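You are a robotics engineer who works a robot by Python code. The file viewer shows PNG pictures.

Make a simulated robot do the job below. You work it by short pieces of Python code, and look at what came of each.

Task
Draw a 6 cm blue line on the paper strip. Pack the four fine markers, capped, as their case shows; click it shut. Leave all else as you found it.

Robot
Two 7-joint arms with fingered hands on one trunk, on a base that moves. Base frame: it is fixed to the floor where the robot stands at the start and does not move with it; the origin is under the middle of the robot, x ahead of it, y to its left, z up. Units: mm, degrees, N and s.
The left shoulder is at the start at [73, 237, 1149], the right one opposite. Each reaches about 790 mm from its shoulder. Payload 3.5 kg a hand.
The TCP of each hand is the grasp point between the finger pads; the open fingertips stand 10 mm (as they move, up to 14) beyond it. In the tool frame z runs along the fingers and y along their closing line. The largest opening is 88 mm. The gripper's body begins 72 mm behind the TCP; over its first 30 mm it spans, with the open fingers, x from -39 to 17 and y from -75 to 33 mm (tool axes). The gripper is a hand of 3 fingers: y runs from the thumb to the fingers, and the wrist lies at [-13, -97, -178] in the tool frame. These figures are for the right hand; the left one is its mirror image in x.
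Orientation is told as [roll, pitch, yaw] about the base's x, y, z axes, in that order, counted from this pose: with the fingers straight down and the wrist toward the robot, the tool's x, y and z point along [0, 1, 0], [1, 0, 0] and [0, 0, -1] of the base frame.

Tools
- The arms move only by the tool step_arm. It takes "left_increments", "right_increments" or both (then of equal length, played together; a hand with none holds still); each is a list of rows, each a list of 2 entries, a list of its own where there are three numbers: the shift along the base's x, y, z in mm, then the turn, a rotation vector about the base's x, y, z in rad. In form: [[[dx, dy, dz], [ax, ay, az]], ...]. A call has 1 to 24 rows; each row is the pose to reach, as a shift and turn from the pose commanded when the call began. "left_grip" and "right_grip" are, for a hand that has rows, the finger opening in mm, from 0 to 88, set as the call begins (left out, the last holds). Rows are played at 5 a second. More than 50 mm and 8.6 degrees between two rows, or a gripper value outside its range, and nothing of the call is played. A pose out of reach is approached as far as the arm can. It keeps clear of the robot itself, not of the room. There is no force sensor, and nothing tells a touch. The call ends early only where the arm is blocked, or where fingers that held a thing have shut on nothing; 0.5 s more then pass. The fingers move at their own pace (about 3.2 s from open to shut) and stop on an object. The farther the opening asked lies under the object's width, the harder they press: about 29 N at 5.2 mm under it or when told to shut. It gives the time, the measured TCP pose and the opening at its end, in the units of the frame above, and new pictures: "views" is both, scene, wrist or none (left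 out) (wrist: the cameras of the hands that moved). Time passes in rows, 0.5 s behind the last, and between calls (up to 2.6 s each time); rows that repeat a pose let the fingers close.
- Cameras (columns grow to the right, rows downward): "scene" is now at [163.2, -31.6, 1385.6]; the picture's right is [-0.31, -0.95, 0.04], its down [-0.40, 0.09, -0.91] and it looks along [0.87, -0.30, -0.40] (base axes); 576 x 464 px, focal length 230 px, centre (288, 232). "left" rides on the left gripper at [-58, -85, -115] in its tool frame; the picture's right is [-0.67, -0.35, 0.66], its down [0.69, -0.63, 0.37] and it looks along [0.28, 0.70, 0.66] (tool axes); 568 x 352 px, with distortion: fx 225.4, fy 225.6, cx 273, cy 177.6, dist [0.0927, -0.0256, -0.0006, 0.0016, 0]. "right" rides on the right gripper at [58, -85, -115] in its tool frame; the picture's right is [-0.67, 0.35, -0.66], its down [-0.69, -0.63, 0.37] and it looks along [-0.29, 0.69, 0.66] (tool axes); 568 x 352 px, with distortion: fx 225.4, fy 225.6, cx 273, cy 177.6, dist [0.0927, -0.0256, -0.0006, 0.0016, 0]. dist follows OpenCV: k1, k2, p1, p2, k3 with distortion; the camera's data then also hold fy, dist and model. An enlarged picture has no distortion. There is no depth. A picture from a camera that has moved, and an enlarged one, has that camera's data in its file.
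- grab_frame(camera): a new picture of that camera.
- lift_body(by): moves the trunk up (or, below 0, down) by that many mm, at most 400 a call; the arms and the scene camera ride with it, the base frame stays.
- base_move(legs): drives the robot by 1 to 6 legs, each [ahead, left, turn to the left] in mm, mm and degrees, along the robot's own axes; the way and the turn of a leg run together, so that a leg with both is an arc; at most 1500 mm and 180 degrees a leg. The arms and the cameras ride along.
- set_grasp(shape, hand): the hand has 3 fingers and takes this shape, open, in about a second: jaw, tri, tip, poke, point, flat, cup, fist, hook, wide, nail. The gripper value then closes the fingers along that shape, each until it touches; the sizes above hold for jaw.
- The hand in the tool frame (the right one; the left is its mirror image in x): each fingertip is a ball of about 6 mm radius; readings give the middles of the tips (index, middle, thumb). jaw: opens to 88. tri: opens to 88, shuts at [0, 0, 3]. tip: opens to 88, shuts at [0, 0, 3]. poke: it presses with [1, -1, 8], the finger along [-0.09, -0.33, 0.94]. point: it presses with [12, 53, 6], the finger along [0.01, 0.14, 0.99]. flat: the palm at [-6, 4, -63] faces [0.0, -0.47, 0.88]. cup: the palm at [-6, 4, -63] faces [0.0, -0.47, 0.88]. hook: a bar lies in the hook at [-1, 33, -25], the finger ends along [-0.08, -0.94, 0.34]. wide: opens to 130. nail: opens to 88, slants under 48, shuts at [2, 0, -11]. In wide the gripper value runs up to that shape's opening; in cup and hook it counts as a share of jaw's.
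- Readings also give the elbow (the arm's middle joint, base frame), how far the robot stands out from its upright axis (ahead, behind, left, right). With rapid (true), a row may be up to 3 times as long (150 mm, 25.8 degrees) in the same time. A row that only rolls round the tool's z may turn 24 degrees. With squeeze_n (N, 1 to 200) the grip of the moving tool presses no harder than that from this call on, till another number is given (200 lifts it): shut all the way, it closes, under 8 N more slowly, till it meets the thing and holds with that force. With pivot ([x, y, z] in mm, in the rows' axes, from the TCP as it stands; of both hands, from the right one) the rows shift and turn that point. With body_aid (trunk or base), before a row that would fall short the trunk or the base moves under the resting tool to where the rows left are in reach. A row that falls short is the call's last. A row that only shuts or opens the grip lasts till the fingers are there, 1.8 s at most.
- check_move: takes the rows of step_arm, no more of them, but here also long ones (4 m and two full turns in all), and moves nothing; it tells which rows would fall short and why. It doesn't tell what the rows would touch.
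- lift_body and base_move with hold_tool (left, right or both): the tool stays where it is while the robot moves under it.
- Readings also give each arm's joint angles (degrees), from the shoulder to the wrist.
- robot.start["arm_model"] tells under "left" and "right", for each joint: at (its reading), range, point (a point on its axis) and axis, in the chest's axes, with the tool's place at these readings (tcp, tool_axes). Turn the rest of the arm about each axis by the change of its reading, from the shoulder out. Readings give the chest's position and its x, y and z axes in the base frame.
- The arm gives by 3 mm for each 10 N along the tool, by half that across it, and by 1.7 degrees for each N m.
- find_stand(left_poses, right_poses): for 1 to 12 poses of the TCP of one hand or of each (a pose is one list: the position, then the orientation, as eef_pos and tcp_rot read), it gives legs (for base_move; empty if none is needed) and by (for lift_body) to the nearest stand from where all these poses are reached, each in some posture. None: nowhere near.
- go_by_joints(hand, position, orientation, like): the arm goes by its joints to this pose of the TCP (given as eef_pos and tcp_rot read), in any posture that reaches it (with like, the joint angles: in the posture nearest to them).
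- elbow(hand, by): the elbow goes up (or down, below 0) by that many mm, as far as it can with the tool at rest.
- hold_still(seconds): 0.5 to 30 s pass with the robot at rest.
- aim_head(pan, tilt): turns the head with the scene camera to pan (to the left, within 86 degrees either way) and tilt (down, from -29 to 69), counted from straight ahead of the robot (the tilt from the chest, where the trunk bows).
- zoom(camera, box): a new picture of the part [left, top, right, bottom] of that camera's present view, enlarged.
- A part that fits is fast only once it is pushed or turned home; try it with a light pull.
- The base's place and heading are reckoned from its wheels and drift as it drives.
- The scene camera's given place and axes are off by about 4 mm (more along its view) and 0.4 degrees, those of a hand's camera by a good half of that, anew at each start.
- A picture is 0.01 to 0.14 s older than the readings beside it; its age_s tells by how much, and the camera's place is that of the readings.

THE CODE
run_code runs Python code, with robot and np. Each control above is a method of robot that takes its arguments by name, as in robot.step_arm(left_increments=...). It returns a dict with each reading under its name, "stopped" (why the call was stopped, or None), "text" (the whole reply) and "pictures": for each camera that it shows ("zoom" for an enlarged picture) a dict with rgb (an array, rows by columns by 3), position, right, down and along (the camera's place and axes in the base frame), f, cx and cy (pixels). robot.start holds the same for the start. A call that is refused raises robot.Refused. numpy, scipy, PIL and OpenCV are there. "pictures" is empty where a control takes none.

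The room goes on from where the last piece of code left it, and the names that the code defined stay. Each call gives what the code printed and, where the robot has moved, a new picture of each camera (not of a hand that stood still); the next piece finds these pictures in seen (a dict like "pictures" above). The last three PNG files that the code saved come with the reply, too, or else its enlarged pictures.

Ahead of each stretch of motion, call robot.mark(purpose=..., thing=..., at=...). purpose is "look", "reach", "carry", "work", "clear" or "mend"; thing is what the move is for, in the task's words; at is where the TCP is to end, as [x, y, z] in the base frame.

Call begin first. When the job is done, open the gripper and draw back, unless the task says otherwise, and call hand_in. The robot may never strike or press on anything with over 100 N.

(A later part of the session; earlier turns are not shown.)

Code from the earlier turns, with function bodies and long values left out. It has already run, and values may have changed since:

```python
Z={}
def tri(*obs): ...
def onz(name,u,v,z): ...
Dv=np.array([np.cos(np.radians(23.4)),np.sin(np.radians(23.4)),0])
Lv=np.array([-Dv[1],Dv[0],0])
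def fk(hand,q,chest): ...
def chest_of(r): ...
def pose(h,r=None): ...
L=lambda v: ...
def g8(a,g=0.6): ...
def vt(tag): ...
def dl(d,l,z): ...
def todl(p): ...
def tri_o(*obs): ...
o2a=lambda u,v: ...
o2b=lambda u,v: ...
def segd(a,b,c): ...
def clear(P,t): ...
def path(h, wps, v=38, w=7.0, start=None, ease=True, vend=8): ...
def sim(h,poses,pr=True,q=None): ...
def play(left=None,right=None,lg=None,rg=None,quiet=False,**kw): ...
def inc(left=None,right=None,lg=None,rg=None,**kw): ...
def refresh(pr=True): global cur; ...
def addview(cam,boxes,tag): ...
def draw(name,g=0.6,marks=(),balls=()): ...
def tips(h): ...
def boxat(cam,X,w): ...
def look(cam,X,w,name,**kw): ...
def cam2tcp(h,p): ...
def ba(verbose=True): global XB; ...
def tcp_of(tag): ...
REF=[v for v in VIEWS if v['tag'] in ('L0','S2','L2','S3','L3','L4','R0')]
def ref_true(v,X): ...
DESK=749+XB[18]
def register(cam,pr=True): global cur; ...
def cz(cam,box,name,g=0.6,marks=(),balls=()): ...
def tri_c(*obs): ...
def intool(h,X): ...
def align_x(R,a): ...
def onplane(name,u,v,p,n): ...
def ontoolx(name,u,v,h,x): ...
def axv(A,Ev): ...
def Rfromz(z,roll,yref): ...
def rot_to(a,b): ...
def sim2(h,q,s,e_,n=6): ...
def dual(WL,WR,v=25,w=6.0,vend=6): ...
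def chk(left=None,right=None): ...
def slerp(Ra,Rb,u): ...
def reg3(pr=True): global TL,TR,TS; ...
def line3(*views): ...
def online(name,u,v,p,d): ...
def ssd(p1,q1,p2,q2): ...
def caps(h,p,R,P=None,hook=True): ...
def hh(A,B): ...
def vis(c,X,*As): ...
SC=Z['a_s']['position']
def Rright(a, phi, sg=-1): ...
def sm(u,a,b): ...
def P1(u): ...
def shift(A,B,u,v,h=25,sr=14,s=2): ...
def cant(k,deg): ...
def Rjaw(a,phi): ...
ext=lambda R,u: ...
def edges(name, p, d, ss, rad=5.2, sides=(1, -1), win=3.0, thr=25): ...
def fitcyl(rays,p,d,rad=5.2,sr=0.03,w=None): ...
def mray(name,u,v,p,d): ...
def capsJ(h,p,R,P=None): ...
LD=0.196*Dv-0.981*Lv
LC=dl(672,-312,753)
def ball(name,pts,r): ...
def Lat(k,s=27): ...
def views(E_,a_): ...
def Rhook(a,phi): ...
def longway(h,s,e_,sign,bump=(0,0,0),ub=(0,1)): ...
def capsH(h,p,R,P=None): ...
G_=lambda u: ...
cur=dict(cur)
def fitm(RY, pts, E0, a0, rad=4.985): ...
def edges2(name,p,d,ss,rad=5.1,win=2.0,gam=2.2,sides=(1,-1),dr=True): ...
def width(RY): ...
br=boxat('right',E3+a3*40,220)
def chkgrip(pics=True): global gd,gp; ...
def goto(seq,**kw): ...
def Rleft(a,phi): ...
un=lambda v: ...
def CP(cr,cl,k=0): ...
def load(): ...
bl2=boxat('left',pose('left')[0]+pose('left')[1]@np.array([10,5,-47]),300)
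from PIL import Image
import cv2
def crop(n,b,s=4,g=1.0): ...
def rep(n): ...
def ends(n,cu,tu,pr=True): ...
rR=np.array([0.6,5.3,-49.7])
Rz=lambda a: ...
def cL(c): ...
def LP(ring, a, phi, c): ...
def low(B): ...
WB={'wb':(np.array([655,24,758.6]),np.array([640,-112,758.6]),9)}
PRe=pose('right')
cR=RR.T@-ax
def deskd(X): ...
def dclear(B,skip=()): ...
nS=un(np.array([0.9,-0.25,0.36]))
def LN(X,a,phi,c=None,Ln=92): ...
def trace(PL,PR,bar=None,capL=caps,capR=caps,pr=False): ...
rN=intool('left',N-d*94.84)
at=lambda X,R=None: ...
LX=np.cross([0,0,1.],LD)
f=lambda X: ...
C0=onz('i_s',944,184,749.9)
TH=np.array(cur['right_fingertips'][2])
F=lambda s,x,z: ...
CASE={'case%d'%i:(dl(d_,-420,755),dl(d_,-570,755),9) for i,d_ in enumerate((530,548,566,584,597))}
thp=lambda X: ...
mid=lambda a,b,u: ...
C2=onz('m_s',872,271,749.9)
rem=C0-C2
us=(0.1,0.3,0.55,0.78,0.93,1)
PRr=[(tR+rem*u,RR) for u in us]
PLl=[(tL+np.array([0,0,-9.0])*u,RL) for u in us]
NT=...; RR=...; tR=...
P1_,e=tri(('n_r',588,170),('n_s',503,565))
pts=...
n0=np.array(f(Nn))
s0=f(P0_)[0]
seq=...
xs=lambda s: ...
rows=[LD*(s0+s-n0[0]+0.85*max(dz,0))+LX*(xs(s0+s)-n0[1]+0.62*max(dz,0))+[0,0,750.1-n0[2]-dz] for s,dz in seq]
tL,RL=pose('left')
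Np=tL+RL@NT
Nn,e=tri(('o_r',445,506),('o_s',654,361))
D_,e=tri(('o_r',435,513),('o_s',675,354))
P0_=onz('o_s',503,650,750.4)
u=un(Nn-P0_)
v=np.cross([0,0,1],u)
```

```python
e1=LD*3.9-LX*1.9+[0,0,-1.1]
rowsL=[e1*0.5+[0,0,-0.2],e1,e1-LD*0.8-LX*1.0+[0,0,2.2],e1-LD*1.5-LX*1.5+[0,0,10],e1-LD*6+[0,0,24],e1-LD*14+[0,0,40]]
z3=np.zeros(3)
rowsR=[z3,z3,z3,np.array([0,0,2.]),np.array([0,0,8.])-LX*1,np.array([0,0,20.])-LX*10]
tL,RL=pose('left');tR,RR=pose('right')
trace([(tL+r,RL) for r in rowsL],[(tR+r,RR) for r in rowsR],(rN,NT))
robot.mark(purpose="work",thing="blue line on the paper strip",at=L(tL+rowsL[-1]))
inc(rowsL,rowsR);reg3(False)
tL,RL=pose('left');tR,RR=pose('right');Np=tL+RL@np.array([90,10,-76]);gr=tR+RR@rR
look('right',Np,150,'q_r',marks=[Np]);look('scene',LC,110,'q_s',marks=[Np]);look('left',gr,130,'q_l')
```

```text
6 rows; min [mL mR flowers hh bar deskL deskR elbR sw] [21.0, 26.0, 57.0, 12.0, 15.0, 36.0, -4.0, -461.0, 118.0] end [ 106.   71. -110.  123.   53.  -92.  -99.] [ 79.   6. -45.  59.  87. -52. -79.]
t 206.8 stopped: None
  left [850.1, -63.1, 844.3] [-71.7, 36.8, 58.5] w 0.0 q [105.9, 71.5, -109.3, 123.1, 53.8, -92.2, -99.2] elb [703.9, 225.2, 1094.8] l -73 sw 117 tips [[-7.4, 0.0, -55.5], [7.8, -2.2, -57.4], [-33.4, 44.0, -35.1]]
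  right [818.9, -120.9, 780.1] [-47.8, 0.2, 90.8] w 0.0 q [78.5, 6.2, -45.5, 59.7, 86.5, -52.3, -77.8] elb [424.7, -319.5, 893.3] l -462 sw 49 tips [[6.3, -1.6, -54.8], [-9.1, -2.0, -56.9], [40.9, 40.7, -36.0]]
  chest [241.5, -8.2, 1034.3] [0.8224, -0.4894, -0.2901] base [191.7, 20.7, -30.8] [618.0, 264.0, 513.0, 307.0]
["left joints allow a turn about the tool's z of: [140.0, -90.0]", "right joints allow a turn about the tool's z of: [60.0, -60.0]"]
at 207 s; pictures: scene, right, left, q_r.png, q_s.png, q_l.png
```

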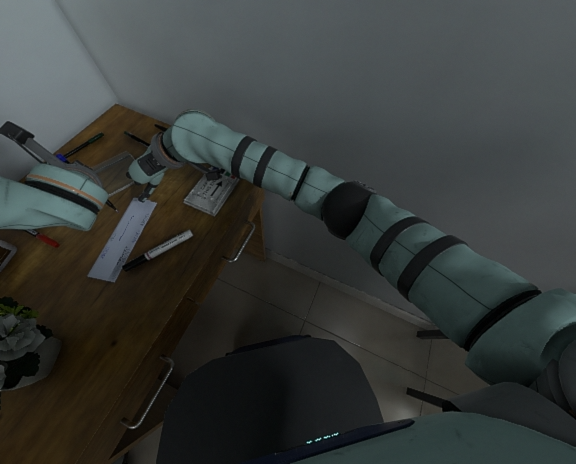

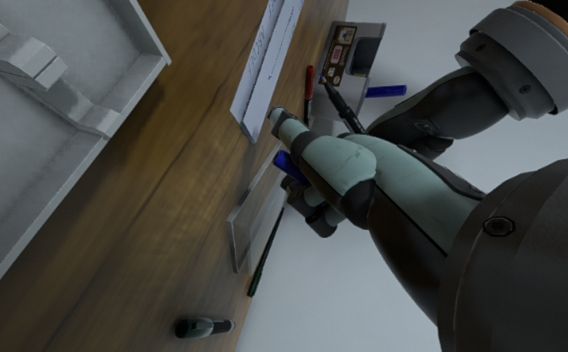

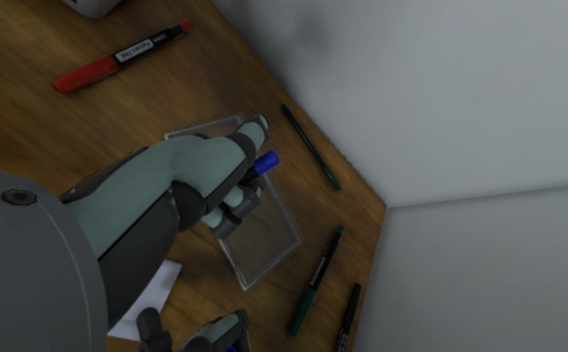

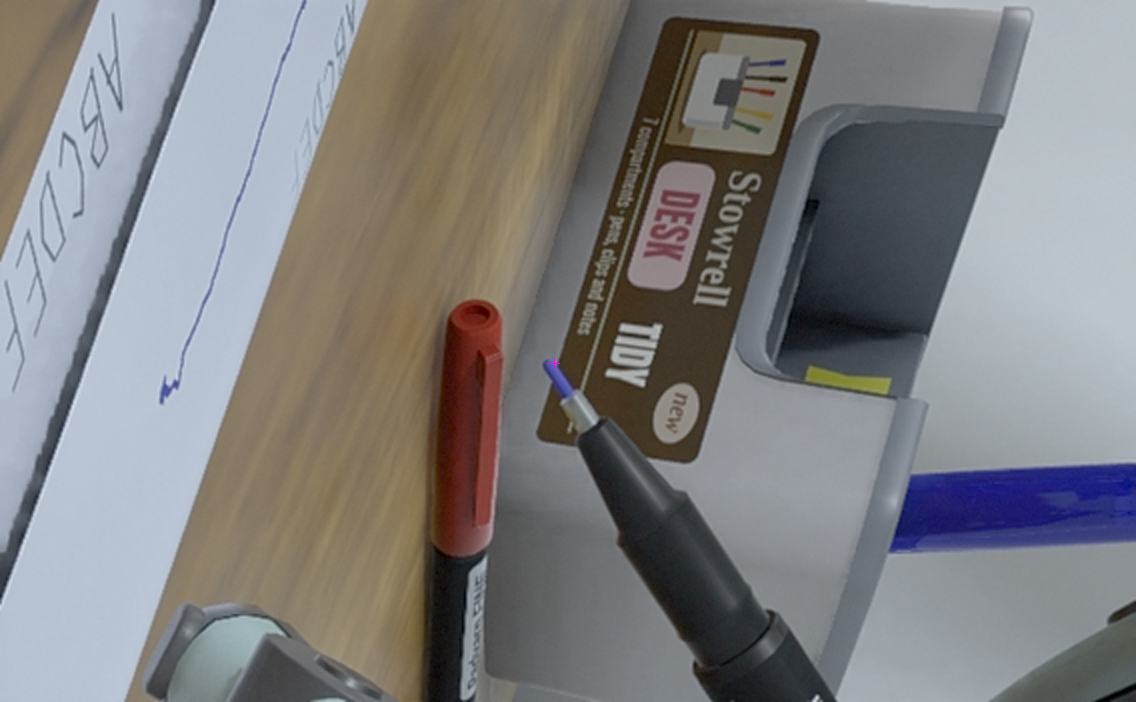

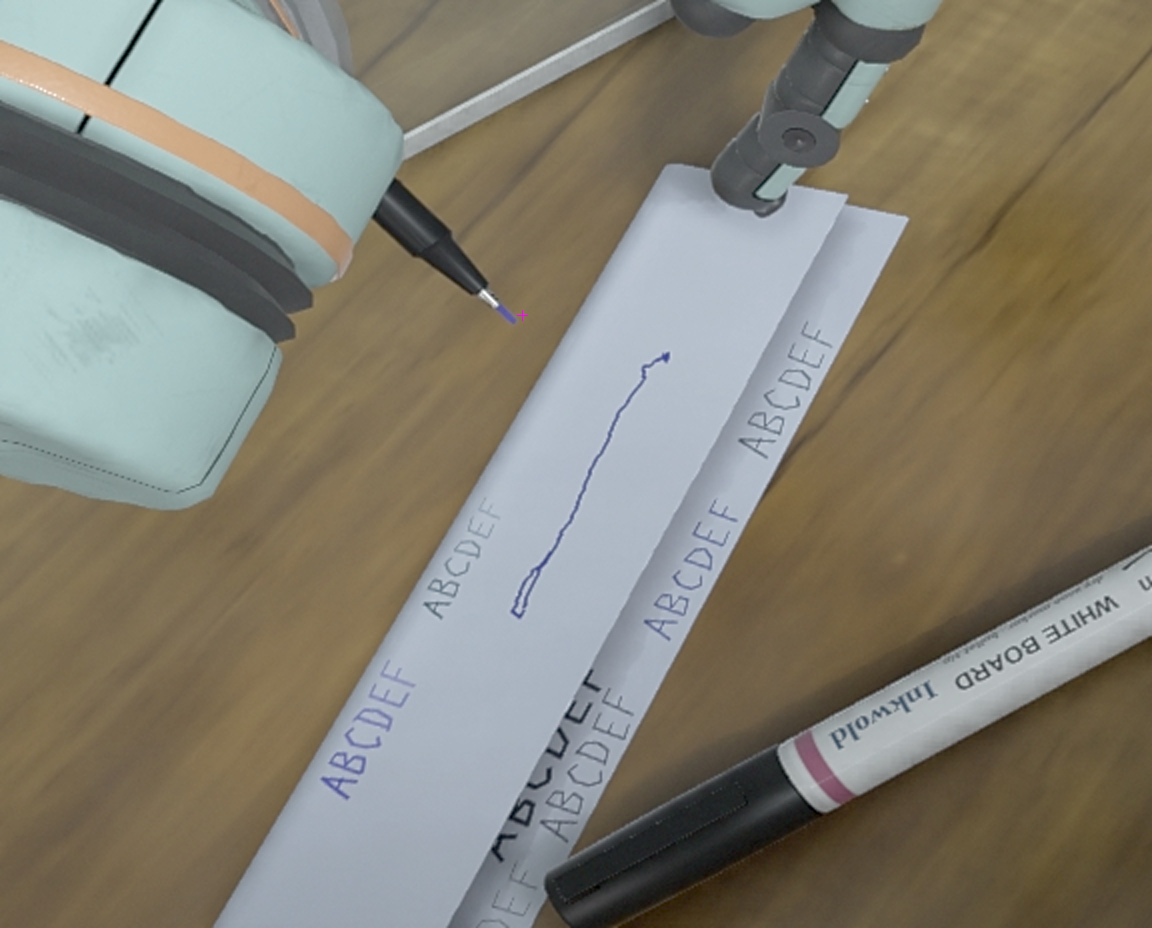

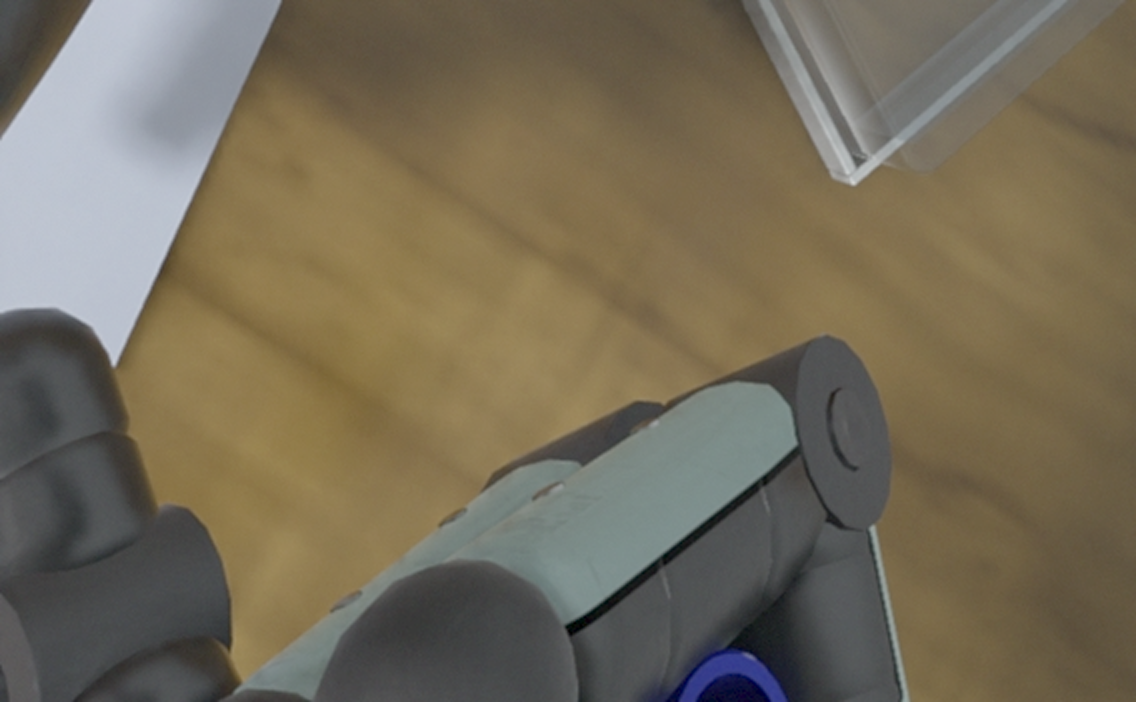

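```python
print('line',np.linalg.norm(onz('q_s',515,617,754)-onz('q_s',668,352,754.2)))
Nn,e=tri(('q_r',547,361),('q_s',515,322));NT=intool('left',Nn);print('nib',e,NT)
cz('left',bl2,'q_t');cz('right',br,'q_c');print('cap',shift(Z['f_cr']['rgb'],Z['q_c']['rgb'],290,152,h=25,sr=40))
cN=un(NT-rN);print(cN*100,np.linalg.norm(NT-rN))
ch=chest_of(cur);qL=np.array(cur['left_joint angles']);qR=np.array(cur['right_joint angles'])
for yaw in (-15,-5):
  RS=Rz(yaw)@rot_to(PRe[1]@nS,np.array([0,0,-1.]))@PRe[1];aS=-RS@cR;ES=dl(503,-380,DESK+1);gS=ES+aS*46;PS=(gS-RS@rR,RS)
  q,tr,m=sim2('right',qR,(tR,RR),PS);A=caps('right',*PS,fk('right',q,ch)[2]);print(yaw,q.round(),m[:4].round(),dclear(A,('thumb',)),hh(A,WB),hh(A,CASE),'thumb z',(PS[0]+RS@TH)[2].round(1),'cam',todl(PS[0]+RS@[58,-85,-115]))
  for phi in (-30,-20,-10,0,10,20,30):
    o=[]
    for k in (22,-10):
        e_=LN(gS+aS*k,aS,phi,cN,94.5);q2,tr,m2=sim2('left',qL,(tL,RL),e_);B=caps('left',*e_,fk('left',q2,ch)[2]);h_=hh(A,B)
        o.append((int(m2[0]),int(m2[1]),int(h_[0]),h_[1][:3],h_[2][:3],int(vis(SC,gS+aS*18,B)[0])))
    e_=LP(gS+aS*63,aS,phi,1);q2,tr,m2=sim2('left',qL,(tL,RL),e_);B=caps('left',*e_,fk('left',q2,ch)[2]);h_=hh(A,B)
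    print('   ',phi,o,(int(m2[0]),int(m2[1]),int(h_[0]),h_[1][:3],h_[2][:3],int(vis(SC,gS+aS*18,B)[0])))
```

```text
line 60.704130163499066
nib [0. 0.] [ 89.9  12.1 -76.6]
cap [-1.93, 4.23, 0.9]
[ 95.1   5.1 -30.6] 94.57462975296481
-15 [  49.   18.  -35.   88.  123.  -66. -117.] [ 33. 252.  36.  67.] (np.float64(15.49120794781777), 'thenar') (np.float64(16.565839940874326), 'f1', 'wb') (np.float64(30.648604109750565), 'thenar', 'case0') thumb z 762.9 cam [ 439.6 -467.   744.6]
    -30 [(4, 70, -2, 'wri', 'wri', 17), (4, 68, -23, 'wri', 'wri', -2)] (20, 69, 0, 'fla', 'fla', -11)
    -20 [(14, 69, 11, 'wri', 'wri', 7), (13, 67, -6, 'wri', 'wri', -4)] (20, 69, 1, 'pal', 'pal', -12)
    -10 [(11, 69, 25, 'fla', 'fla', -9), (10, 64, 2, 'fla', 'fla', -11)] (19, 68, 3, 'pal', 'pal', -18)
    0 [(7, 66, 32, 'pal', 'fla', -29), (5, 61, 7, 'pal', 'fla', -29)] (18, 67, 4, 'pal', 'pal', -41)
    10 [(1, 63, 32, 'pal', 'fla', -45), (-2, 55, 8, 'pal', 'fla', -46)] (16, 66, 6, 'pal', 'pal', -29)
    20 [(-4, 54, 33, 'pal', 'fla', -34), (-8, 41, 8, 'pal', 'fla', -27)] (13, 63, 7, 'pal', 'pal', -23)
    30 [(-29, -47, 34, 'pal', 'fla', -21), (-27, -50, 10, 'pal', 'fla', -11)] (9, 55, 9, 'pal', 'pal', -15)
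-5 [  53.   16.  -35.   81.  133.  -79. -118.] [ 31. 252.  37.  52.] (np.float64(9.36292067632678), 'cam') (np.float64(15.592849345481753), 'f1', 'wb') (np.float64(27.111237547978725), 'thenar', 'case0') thumb z 762.9 cam [ 455.6 -476.7  744.6]
    -30 [(4, 70, 11, 'wri', 'wri', 14), (4, 67, -6, 'wri', 'wri', -4)] (20, 69, 2, 'pal', 'pal', -12)
    -20 [(13, 69, 25, 'fla', 'fla', 3), (13, 67, 2, 'fla', 'fla', -6)] (20, 68, 3, 'pal', 'pal', -13)
    -10 [(10, 68, 32, 'pal', 'fla', -11), (9, 63, 7, 'pal', 'fla', -12)] (19, 67, 4, 'pal', 'pal', -22)
    0 [(6, 65, 32, 'pal', 'fla', -30), (5, 60, 8, 'pal', 'fla', -30)] (17, 66, 6, 'pal', 'pal', -45)
    10 [(-1, 61, 33, 'pal', 'fla', -44), (-3, 53, 8, 'pal', 'fla', -47)] (15, 64, 7, 'pal', 'pal', -24)
    20 [(-8, 54, 34, 'pal', 'fla', -30), (-13, 45, 10, 'pal', 'fla', -29)] (12, 60, 9, 'pal', 'pal', -19)
    30 [(-30, -55, 35, 'pal', 'fla', -17), (-27, -56, 12, 'pal', 'fla', -7)] (9, 48, 11, 'pal', 'pal', -11)
at 207 s; pictures: q_t.png, q_c.png
```

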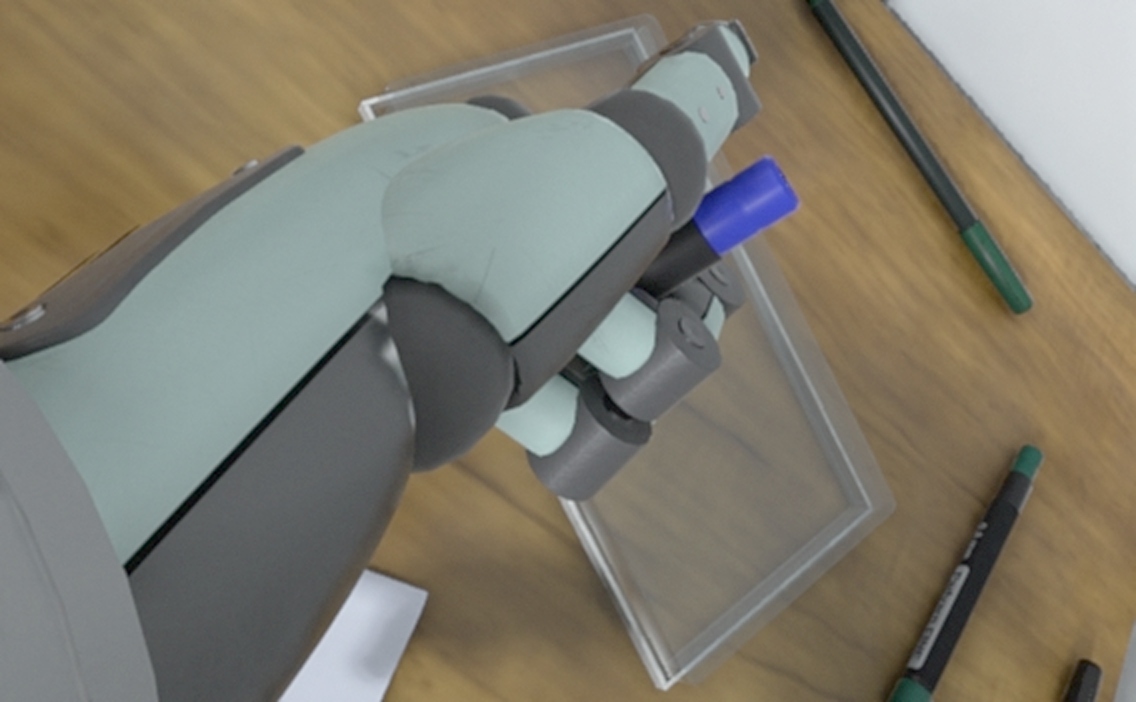

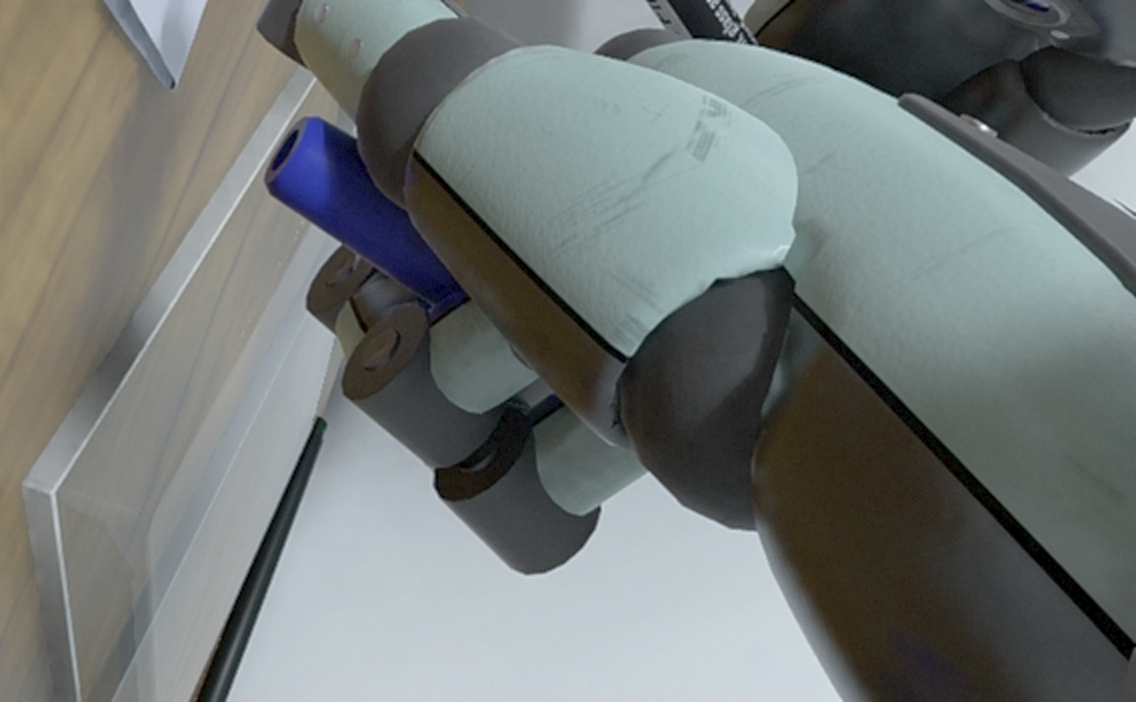

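```python
RS=Rz(-11)@rot_to(PRe[1]@nS,np.array([0,0,-1.]))@PRe[1];aS=-RS@cR;ES=dl(502,-380,DESK+1);gS=ES+aS*46;PS=(gS-RS@rR,RS)
up=lambda P,v:(P[0]+np.array(v,float),P[1])
PI=LN(gS+aS*27,aS,-20,cN,94.5)
WR=[mid((tR,RR),up(PS,[0,0,75]),.6),up(PS,Dv*8+[0,0,48]),up(PS,[0,0,22]),PS]
WL=[mid((tL,RL),up(PI,Lv*70+Dv*20+[0,0,55]),.5),up(PI,Lv*50+Dv*20+[0,0,45]),up(PI,Lv*18+Dv*5+[0,0,26]),PI]
PL,PR=dual(WL,WR,v=26,w=6.5,vend=5)
A,B=trace(PL,PR,(rN,NT),pr=True)
print([round(min(hh(caps('right',*p),WB)[0],hh(caps('right',*p),CASE)[0])) for p in PR],vis(SC,gS+aS*20,B));chk(PL,PR)
```

```text
[20.0, 30.0, 74.0, 37.0, 39.0, 81.0, 18.0, -466.0, 117.0] ('palm', 'flange')
[18.0, 33.0, 74.0, 35.0, 36.0, 90.0, 24.0, -473.0, 117.0] ('palm', 'flange')
[16.0, 35.0, 75.0, 34.0, 34.0, 103.0, 33.0, -480.0, 116.0] ('palm', 'flange')
[15.0, 38.0, 80.0, 32.0, 34.0, 116.0, 42.0, -484.0, 117.0] ('palm', 'flange')
[15.0, 40.0, 94.0, 30.0, 35.0, 129.0, 48.0, -486.0, 122.0] ('palm', 'flange')
[13.0, 41.0, 114.0, 28.0, 35.0, 140.0, 45.0, -485.0, 130.0] ('palm', 'flange')
[15.0, 41.0, 131.0, 28.0, 36.0, 147.0, 41.0, -482.0, 139.0] ('palm', 'flange')
[16.0, 41.0, 140.0, 30.0, 35.0, 150.0, 37.0, -479.0, 146.0] ('palm', 'flange')
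[17.0, 40.0, 141.0, 34.0, 32.0, 154.0, 34.0, -475.0, 153.0] ('palm', 'flange')
[13.0, 38.0, 142.0, 36.0, 23.0, 152.0, 29.0, -471.0, 156.0] ('palm', 'flange')
[13.0, 38.0, 141.0, 37.0, 13.0, 143.0, 24.0, -465.0, 156.0] ('wrist', 'wrist')
[13.0, 38.0, 140.0, 28.0, 8.0, 130.0, 14.0, -461.0, 155.0] ('wrist', 'wrist')
[13.0, 38.0, 140.0, 23.0, 5.0, 121.0, 6.0, -458.0, 155.0] ('wrist', 'wrist')
[13.0, 38.0, 139.0, 21.0, 4.0, 117.0, 3.0, -457.0, 155.0] ('wrist', 'wrist')
14 rows; min [mL mR flowers hh bar deskL deskR elbR sw] [13.0, 30.0, 74.0, 21.0, 4.0, 81.0, 3.0, -486.0, 116.0] end [ 136.    7. -131.  101.  151. -148.  -31.] [  50.   17.  -34.   86.  126.  -72. -117.]
[32, 33, 34, 39, 40, 37, 35, 37, 42, 40, 33, 26, 19, 16] (np.float64(6.153809759289381), 'flange')
['every row is in reach']
at 207 s; pictures: scene
```

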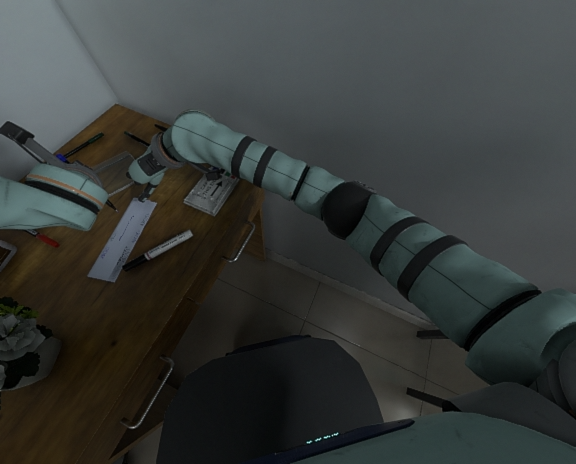

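```python
robot.mark(purpose="carry",thing="blue marker to its cap",at=L(PI[0]))
play(PL,PR);rd={h:pose(h) for h in ('left','right')};reg3()
tL,RL=pose('left');tR,RR=pose('right');print('cmd',PI[0],PS[0],'off',tL-PI[0],tR-PS[0]);Np=tL+RL@NT;gr=tR+RR@rR;mo=gr-RR@cR*14.6
cz('left',bl2,'r_t');print('tail',shift(Z['q_t']['rgb'],Z['r_t']['rgb'],770,190,h=25,sr=40))
look('scene',mo,96,'r_s',marks=[Np,mo]);look('right',gr+RR@cR*38,200,'r_r');look('left',mo,200,'r_l',marks=[Np,mo])
```

```text
t 209.4 stopped: stopped in row 4 (left hand): the arm was blocked; the commanded pose is now the measured one
  left [834.6, -63.7, 859.9] [-73.9, 33.0, 60.9] w 0.0 q [41.7, 38.8, -23.3, 124.3, 37.7, -127.2, -143.1] elb [616.0, 224.4, 817.1] l -39 sw 45 tips [[-7.4, 0.0, -55.5], [7.8, -2.2, -57.4], [-33.4, 44.0, -35.1]]
  right [798.4, -120.9, 790.1] [-50.1, -2.2, 94.7] w 0.0 q [74.5, 9.9, -44.3, 68.2, 89.9, -53.8, -80.3] elb [410.5, -340.9, 880.7] l -476 sw 47 tips [[7.3, -1.3, -55.0], [-9.1, -2.0, -56.9], [41.5, 41.0, -35.5]]
  chest [242.1, -7.9, 1034.1] [0.822, -0.4897, -0.2906] base [191.8, 20.7, -30.9] [605.0, 264.0, 468.0, 302.0]
["left joints allow a turn about the tool's z of: [140.0, -180.0]", "right joints allow a turn about the tool's z of: [60.0, -100.0]", 'stopped in row 4 (left hand): the arm was blocked; the commanded pose is now the measured one']
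left reg n 696 e [ 0.76  1.2  -0.19 -0.01  0.17 -0.05] res 0.06
  tcp [834.1 -61.4 859.4] dl [ 741.1 -387.6  859.4] [-73.8  33.2  60.9]
right reg n 325 e [-0.68 -0.11 -1.48  0.11  0.08  0.01] res 0.08
  tcp [ 796.6 -119.   790.4] dl [ 683.8 -425.6  790.4] [-50.1  -2.3  94.8]
scene reg n 644 e [-0.23  0.39  0.2  -0.02  0.01 -0.02] res 0.05
cmd [ 694.  -142.1  919.8] [ 661.  -119.9  776.6] off [140.1  80.6 -60.4] [135.7   0.8  13.8]
tail [-1.2, -0.79, 0.94]
at 209 s; pictures: scene, right, left, r_s.png, r_r.png, r_l.png
```

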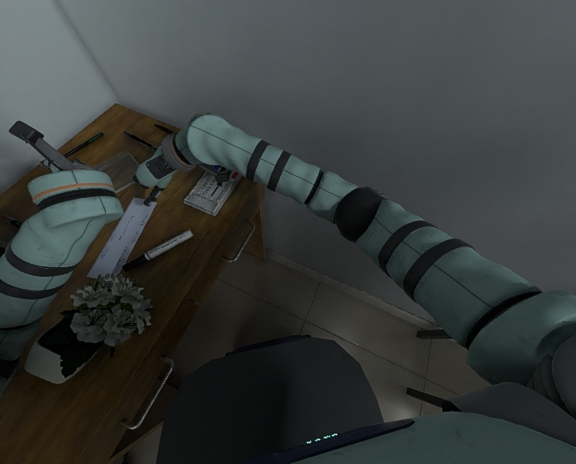

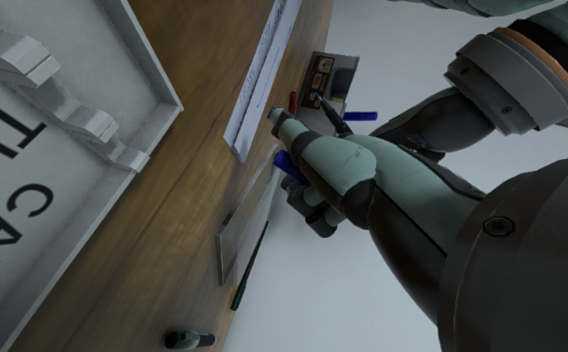

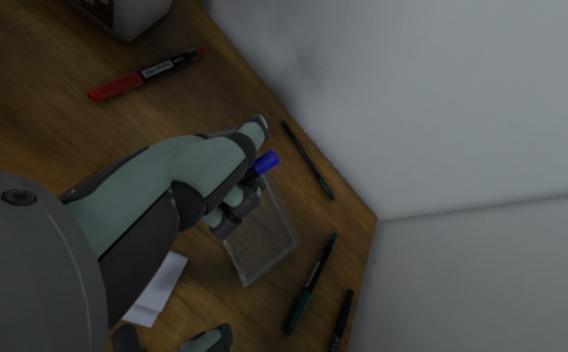

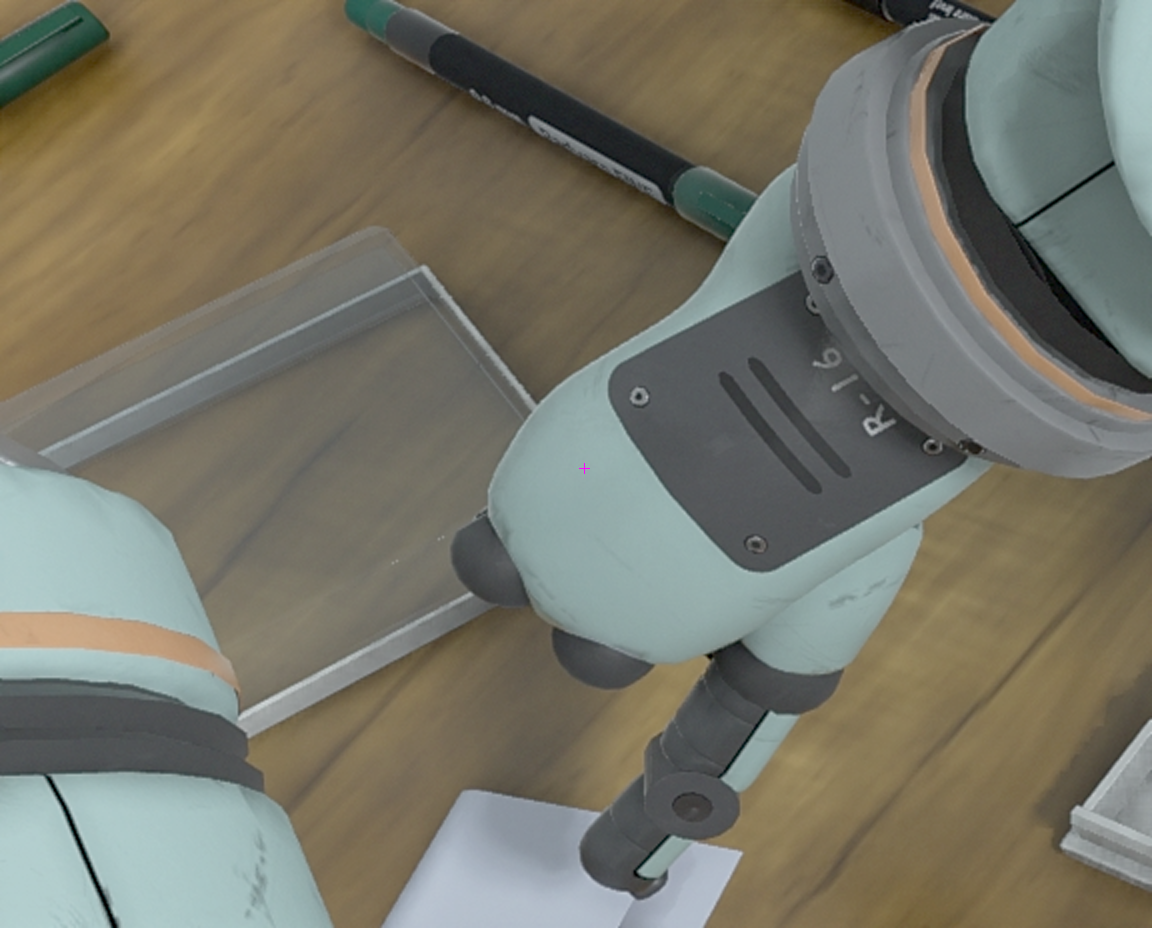

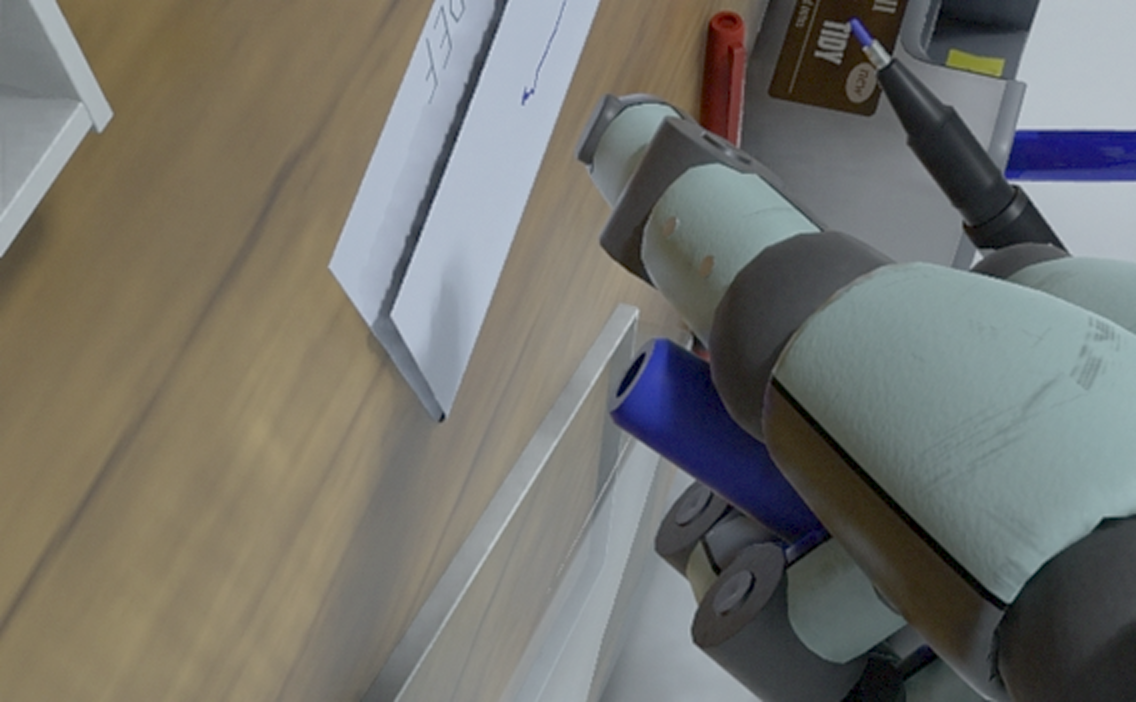

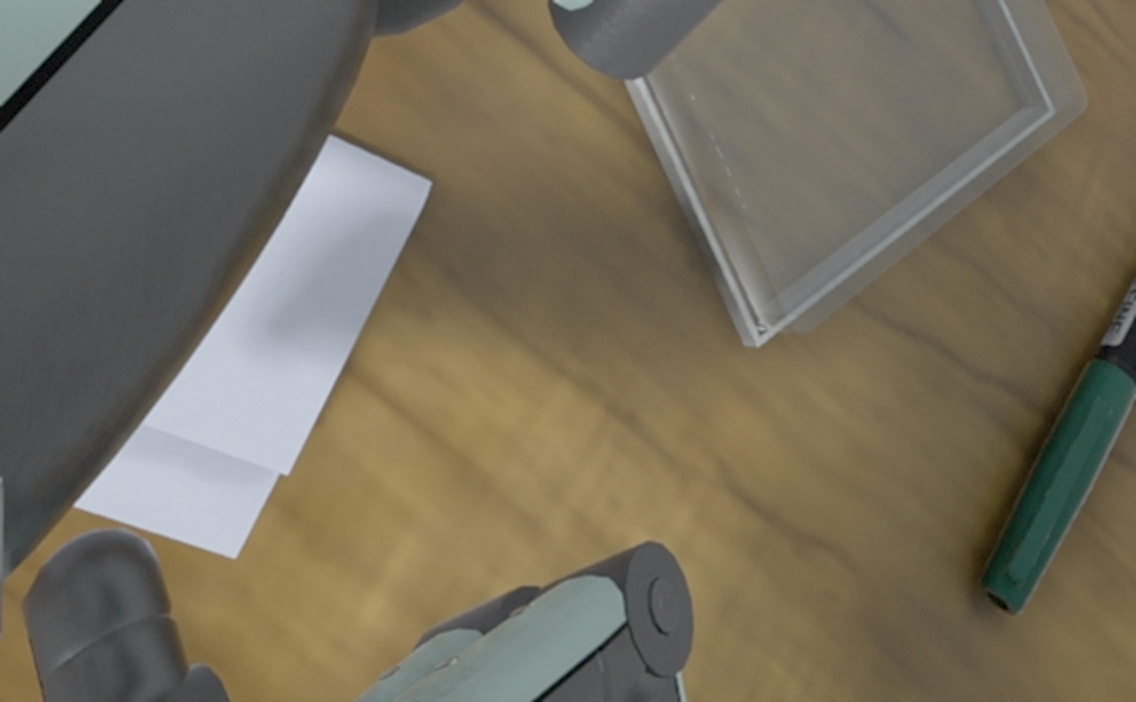

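```python
cz('scene',[0,240,200,401],'u_s');cz('scene',[0,160,320,418],'u_s2')
print(cur['text'])
print([k for k in Z.keys()])
P=fk('left',np.array(cur['left_joint angles']),chest_of(cur))[2];print(P.round())
```

```text
clock: 209.4
left_eef_pos: [834.6, -63.7, 859.9]
left_tcp_rot: [-73.9, 33.0, 60.9]
left_gripper_width: 0.0
left_shape: hook
left_fingertips: [[-7.4, 0.0, -55.5], [7.8, -2.2, -57.4], [-33.4, 44.0, -35.1]]
left_joint angles: [41.7, 38.8, -23.3, 124.3, 37.7, -127.2, -143.1]
left_elbow: [616.0, 224.4, 817.1]
right_eef_pos: [798.4, -120.9, 790.1]
right_tcp_rot: [-50.1, -2.2, 94.7]
right_gripper_width: 0.0
right_shape: hook
right_fingertips: [[7.3, -1.3, -55.0], [-9.1, -2.0, -56.9], [41.5, 41.0, -35.5]]
right_joint angles: [74.5, 9.9, -44.3, 68.2, 89.9, -53.8, -80.3]
right_elbow: [410.5, -340.9, 880.7]
left joints allow a turn about the tool's z of: [140.0, -180.0]
right joints allow a turn about the tool's z of: [60.0, -100.0]
trunk travel left (down, up): [-122.0, 332.0]
robot x, y, heading: [191.8, 20.7, -30.9]
stands out: [605.0, 264.0, 468.0, 302.0]
chest position: [242.1, -7.9, 1034.1]
chest axes: [[0.822, -0.4897, -0.2906], [0.5113, 0.8594, -0.0017], [0.2506, -0.1472, 0.9568]]
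head pan, tilt: [-12.1, 48.0]
stopped in row 4 (left hand): the arm was blocked; the commanded pose is now the measured one
['s1', 's2', 's3', 's4', 'l1', 'r1', 'l2', 'l3', 'l4', 'S0', 's5', 's6', 'l5', 'S1', 's7', 'S2', 's8', 'l6', 'r2', 'S3', 's9', 'l7', 'l8', 'l9', 'l10', 'l11', 'a', 'b', 'c', 'd', 'e', 'b2', 'f', 'Ja', 'Jb', 'Jc', 'Js', 'Jl', 'b0', 'a_l', 'a_r', 'a_s', 'b_l', 'b_r', 'pre_l', 'pre_r', 'pre_s', 'p2_l', 'p2_r', 'p2_s', 'p3_l', 'p3_r', 'p3_s', 'p4_l', 'p4_r', 'p4_s', 'c_l1', 'c_r1', 'c_r2', 'c_l2', 'v1_l', 'v1_r', 'b_s', 'm_r', 'c_l', 'c_r', 'c_s', 'd_l', 'd_r', 'd_s', 'e_l', 'e_r', 'v_s', 'f_l', 'f_r', 'f_s', 'f_c', 'f_cr', 'f_p', 'g_r', 'g_s', 'g_l', 'h_r', 'h_s', 'h_l', 'i_r', 'i_s', 'j_r', 'j_s', 'k_s', 'k_r', 'l_r', 'l_s', 'l_l', 'm_s', 'n_r', 'n_s', 'o_r', 'o_s', 'o_l', 'q_r', 'q_s', 'q_l', 'q_t', 'q_c', 'r_t', 'r_s', 'r_r', 'r_l', 'u_s', 'u_s2']
[[ 362.  124. 1024.]
 [ 408.  174. 1024.]
 [ 467.  197.  960.]
 [ 619.  226.  814.]
 [ 645.  139.  846.]
 [ 650.  -28.  945.]
 [ 697.  -30.  917.]]
at 209 s; pictures: u_s.png, u_s2.png
```

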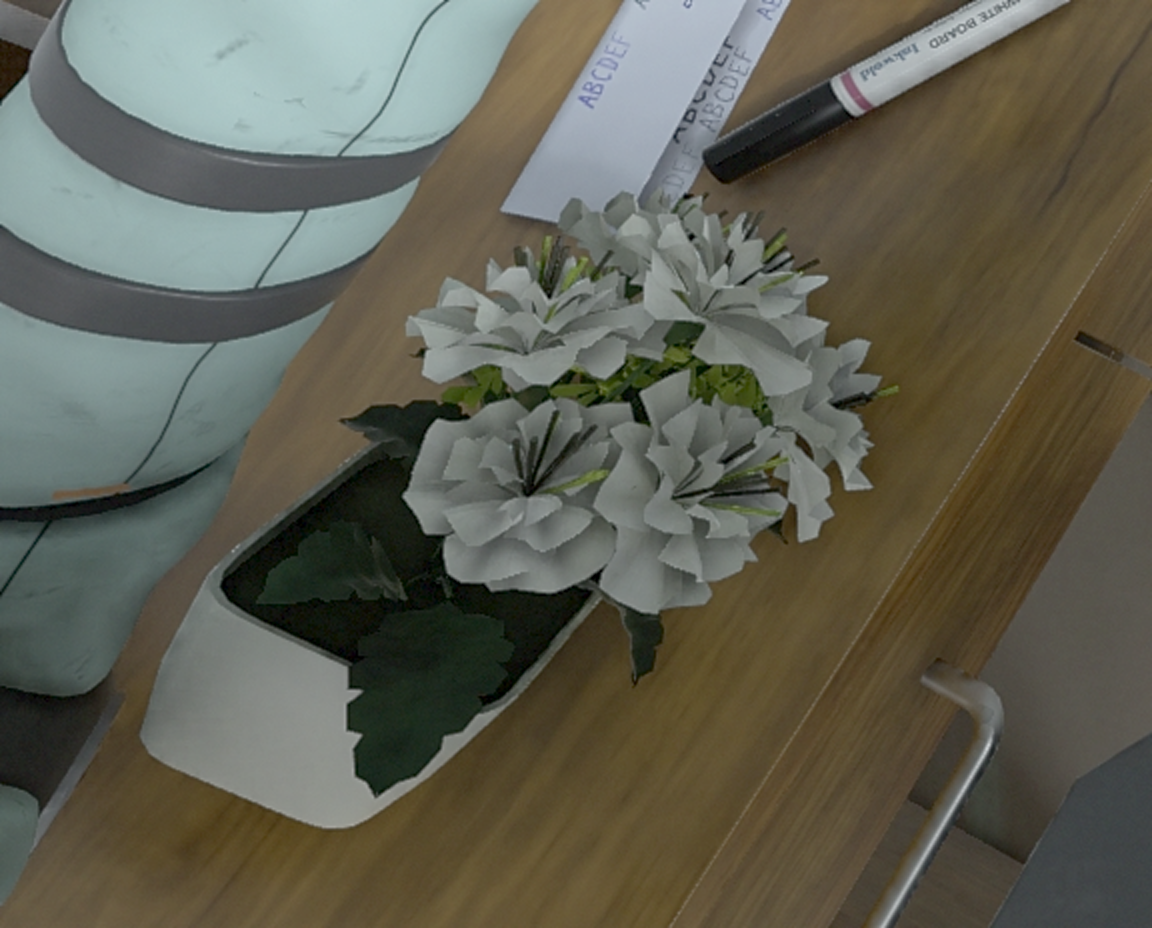

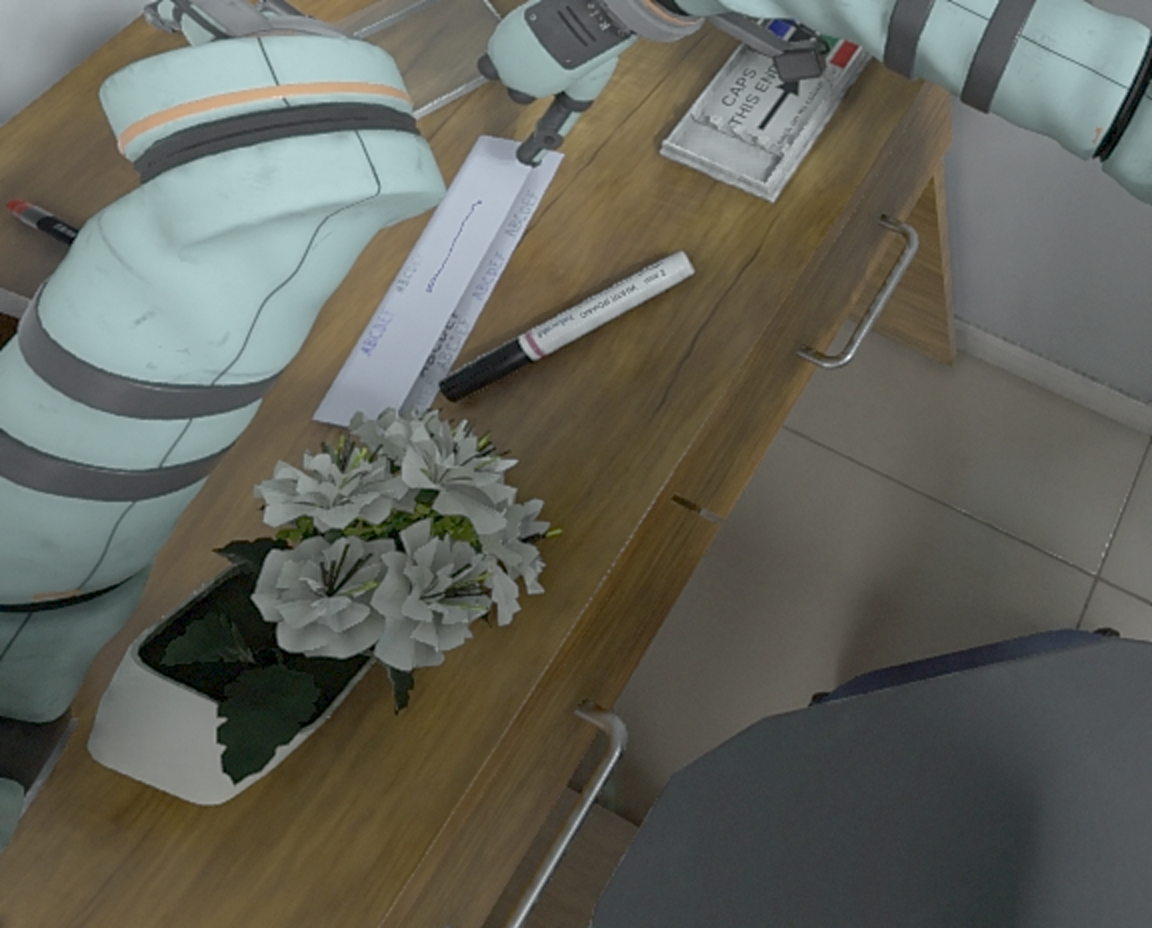

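```python
PC=np.array([605,178,830.])
out=[]
allp=dict(Z)
for k,p in robot.start['pictures'].items():allp['start_'+k]=p
for i,w in enumerate(REF):
    for j,t in enumerate(w['tiles']):allp['ref%d_%d'%(i,j)]=t
for k,p in allp.items():
    d=PC-np.array(p['position']);z=d@np.array(p['along'])
    if z<=0:continue
    u=p['cx']+p['f']*(d@np.array(p['right']))/z;v=p['cy']+p['f']*(d@np.array(p['down']))/z;H,W=np.array(p['rgb']).shape[:2]
    if -20<u<W+20 and -20<v<H+20:print(k,round(u),round(v),(W,H),'px/mm',round(p['f']/z,2),np.round(p['position']))
print([ {k:v for k,v in w.items() if k in('cam','stand','name')} for w in REF])
Image.fromarray(cv2.resize(g8(np.array(robot.start['pictures']['scene']['rgb']),0.6),None,fx=2,fy=2,interpolation=cv2.INTER_CUBIC)).save('st.png')
```

```text
S0 136 380 (576, 464) px/mm 0.42 [ 163.  -32. 1386.]
s5 231 298 (576, 464) px/mm 0.84 [ 163.  -32. 1386.]
l5 311 240 (568, 351) px/mm 1.11 [ 471.   11. 1172.]
S1 180 209 (576, 464) px/mm 0.36 [ 144.  -19. 1338.]
S2 146 157 (576, 464) px/mm 0.49 [ 214.  -17. 1207.]
s8 276 326 (576, 464) px/mm 1.56 [ 214.  -17. 1207.]
l6 344 256 (568, 351) px/mm 1.76 [ 547.  170. 1092.]
r2 161 15 (568, 352) px/mm 0.91 [ 471. -108.  927.]
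S3 3 351 (576, 464) px/mm 0.73 [ 365. -101. 1207.]
a_r 249 -2 (568, 351) px/mm 1.37 [ 690. -260.  867.]
b_r 249 -2 (568, 351) px/mm 1.37 [ 690. -260.  867.]
pre_r 157 93 (568, 351) px/mm 1.47 [ 708. -248.  869.]
p2_r 251 0 (568, 351) px/mm 1.37 [ 689. -262.  864.]
c_r2 186 127 (568, 351) px/mm 1.95 [ 708. -248.  868.]
v1_r 261 1 (568, 351) px/mm 1.36 [ 689. -263.  862.]
c_r 248 -3 (568, 351) px/mm 1.38 [ 690. -260.  868.]
d_r 247 -1 (568, 351) px/mm 1.37 [ 689. -263.  863.]
e_r 246 -1 (568, 351) px/mm 1.37 [ 689. -263.  862.]
k_r 171 87 (568, 351) px/mm 2.43 [ 594. -258.  827.]
u_s -5 333 (576, 464) px/mm 2.15 [ 371. -102. 1203.]
u_s2 -3 352 (576, 464) px/mm 1.34 [ 371. -102. 1203.]
start_scene 136 380 (576, 464) px/mm 0.42 [ 163.  -32. 1386.]
start_left 313 272 (568, 352) px/mm 0.61 [ 471.   11. 1172.]
[{'cam': 'left', 'stand': 0}, {'cam': 'right', 'stand': 0}, {'cam': 'scene', 'stand': 0}, {'cam': 'left', 'stand': 0}, {'cam': 'scene', 'stand': 1}, {'cam': 'left', 'stand': 1}, {'cam': 'left', 'stand': 1}]
at 209 s; pictures: st.png
```

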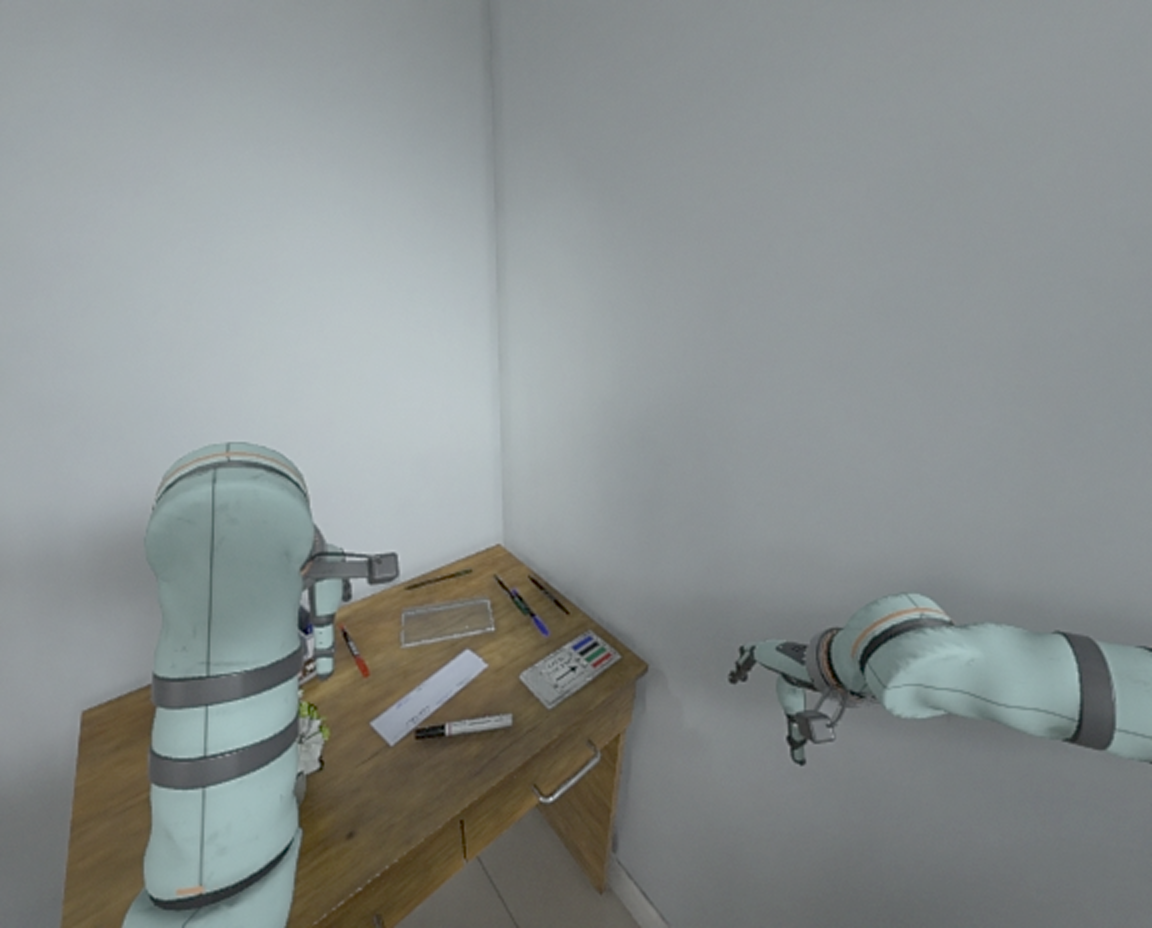

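```python
for k in ('s8','l6','pre_r','c_r2','k_r','v_s','l5','S3','r2'):Z['pot_'+k]=Z[k]
for k in ('pot_s8','pot_l6','pot_c_r2'):draw(k,0.55)
```

```text
at 209 s; pictures: pot_s8.png, pot_l6.png, pot_c_r2.png
```

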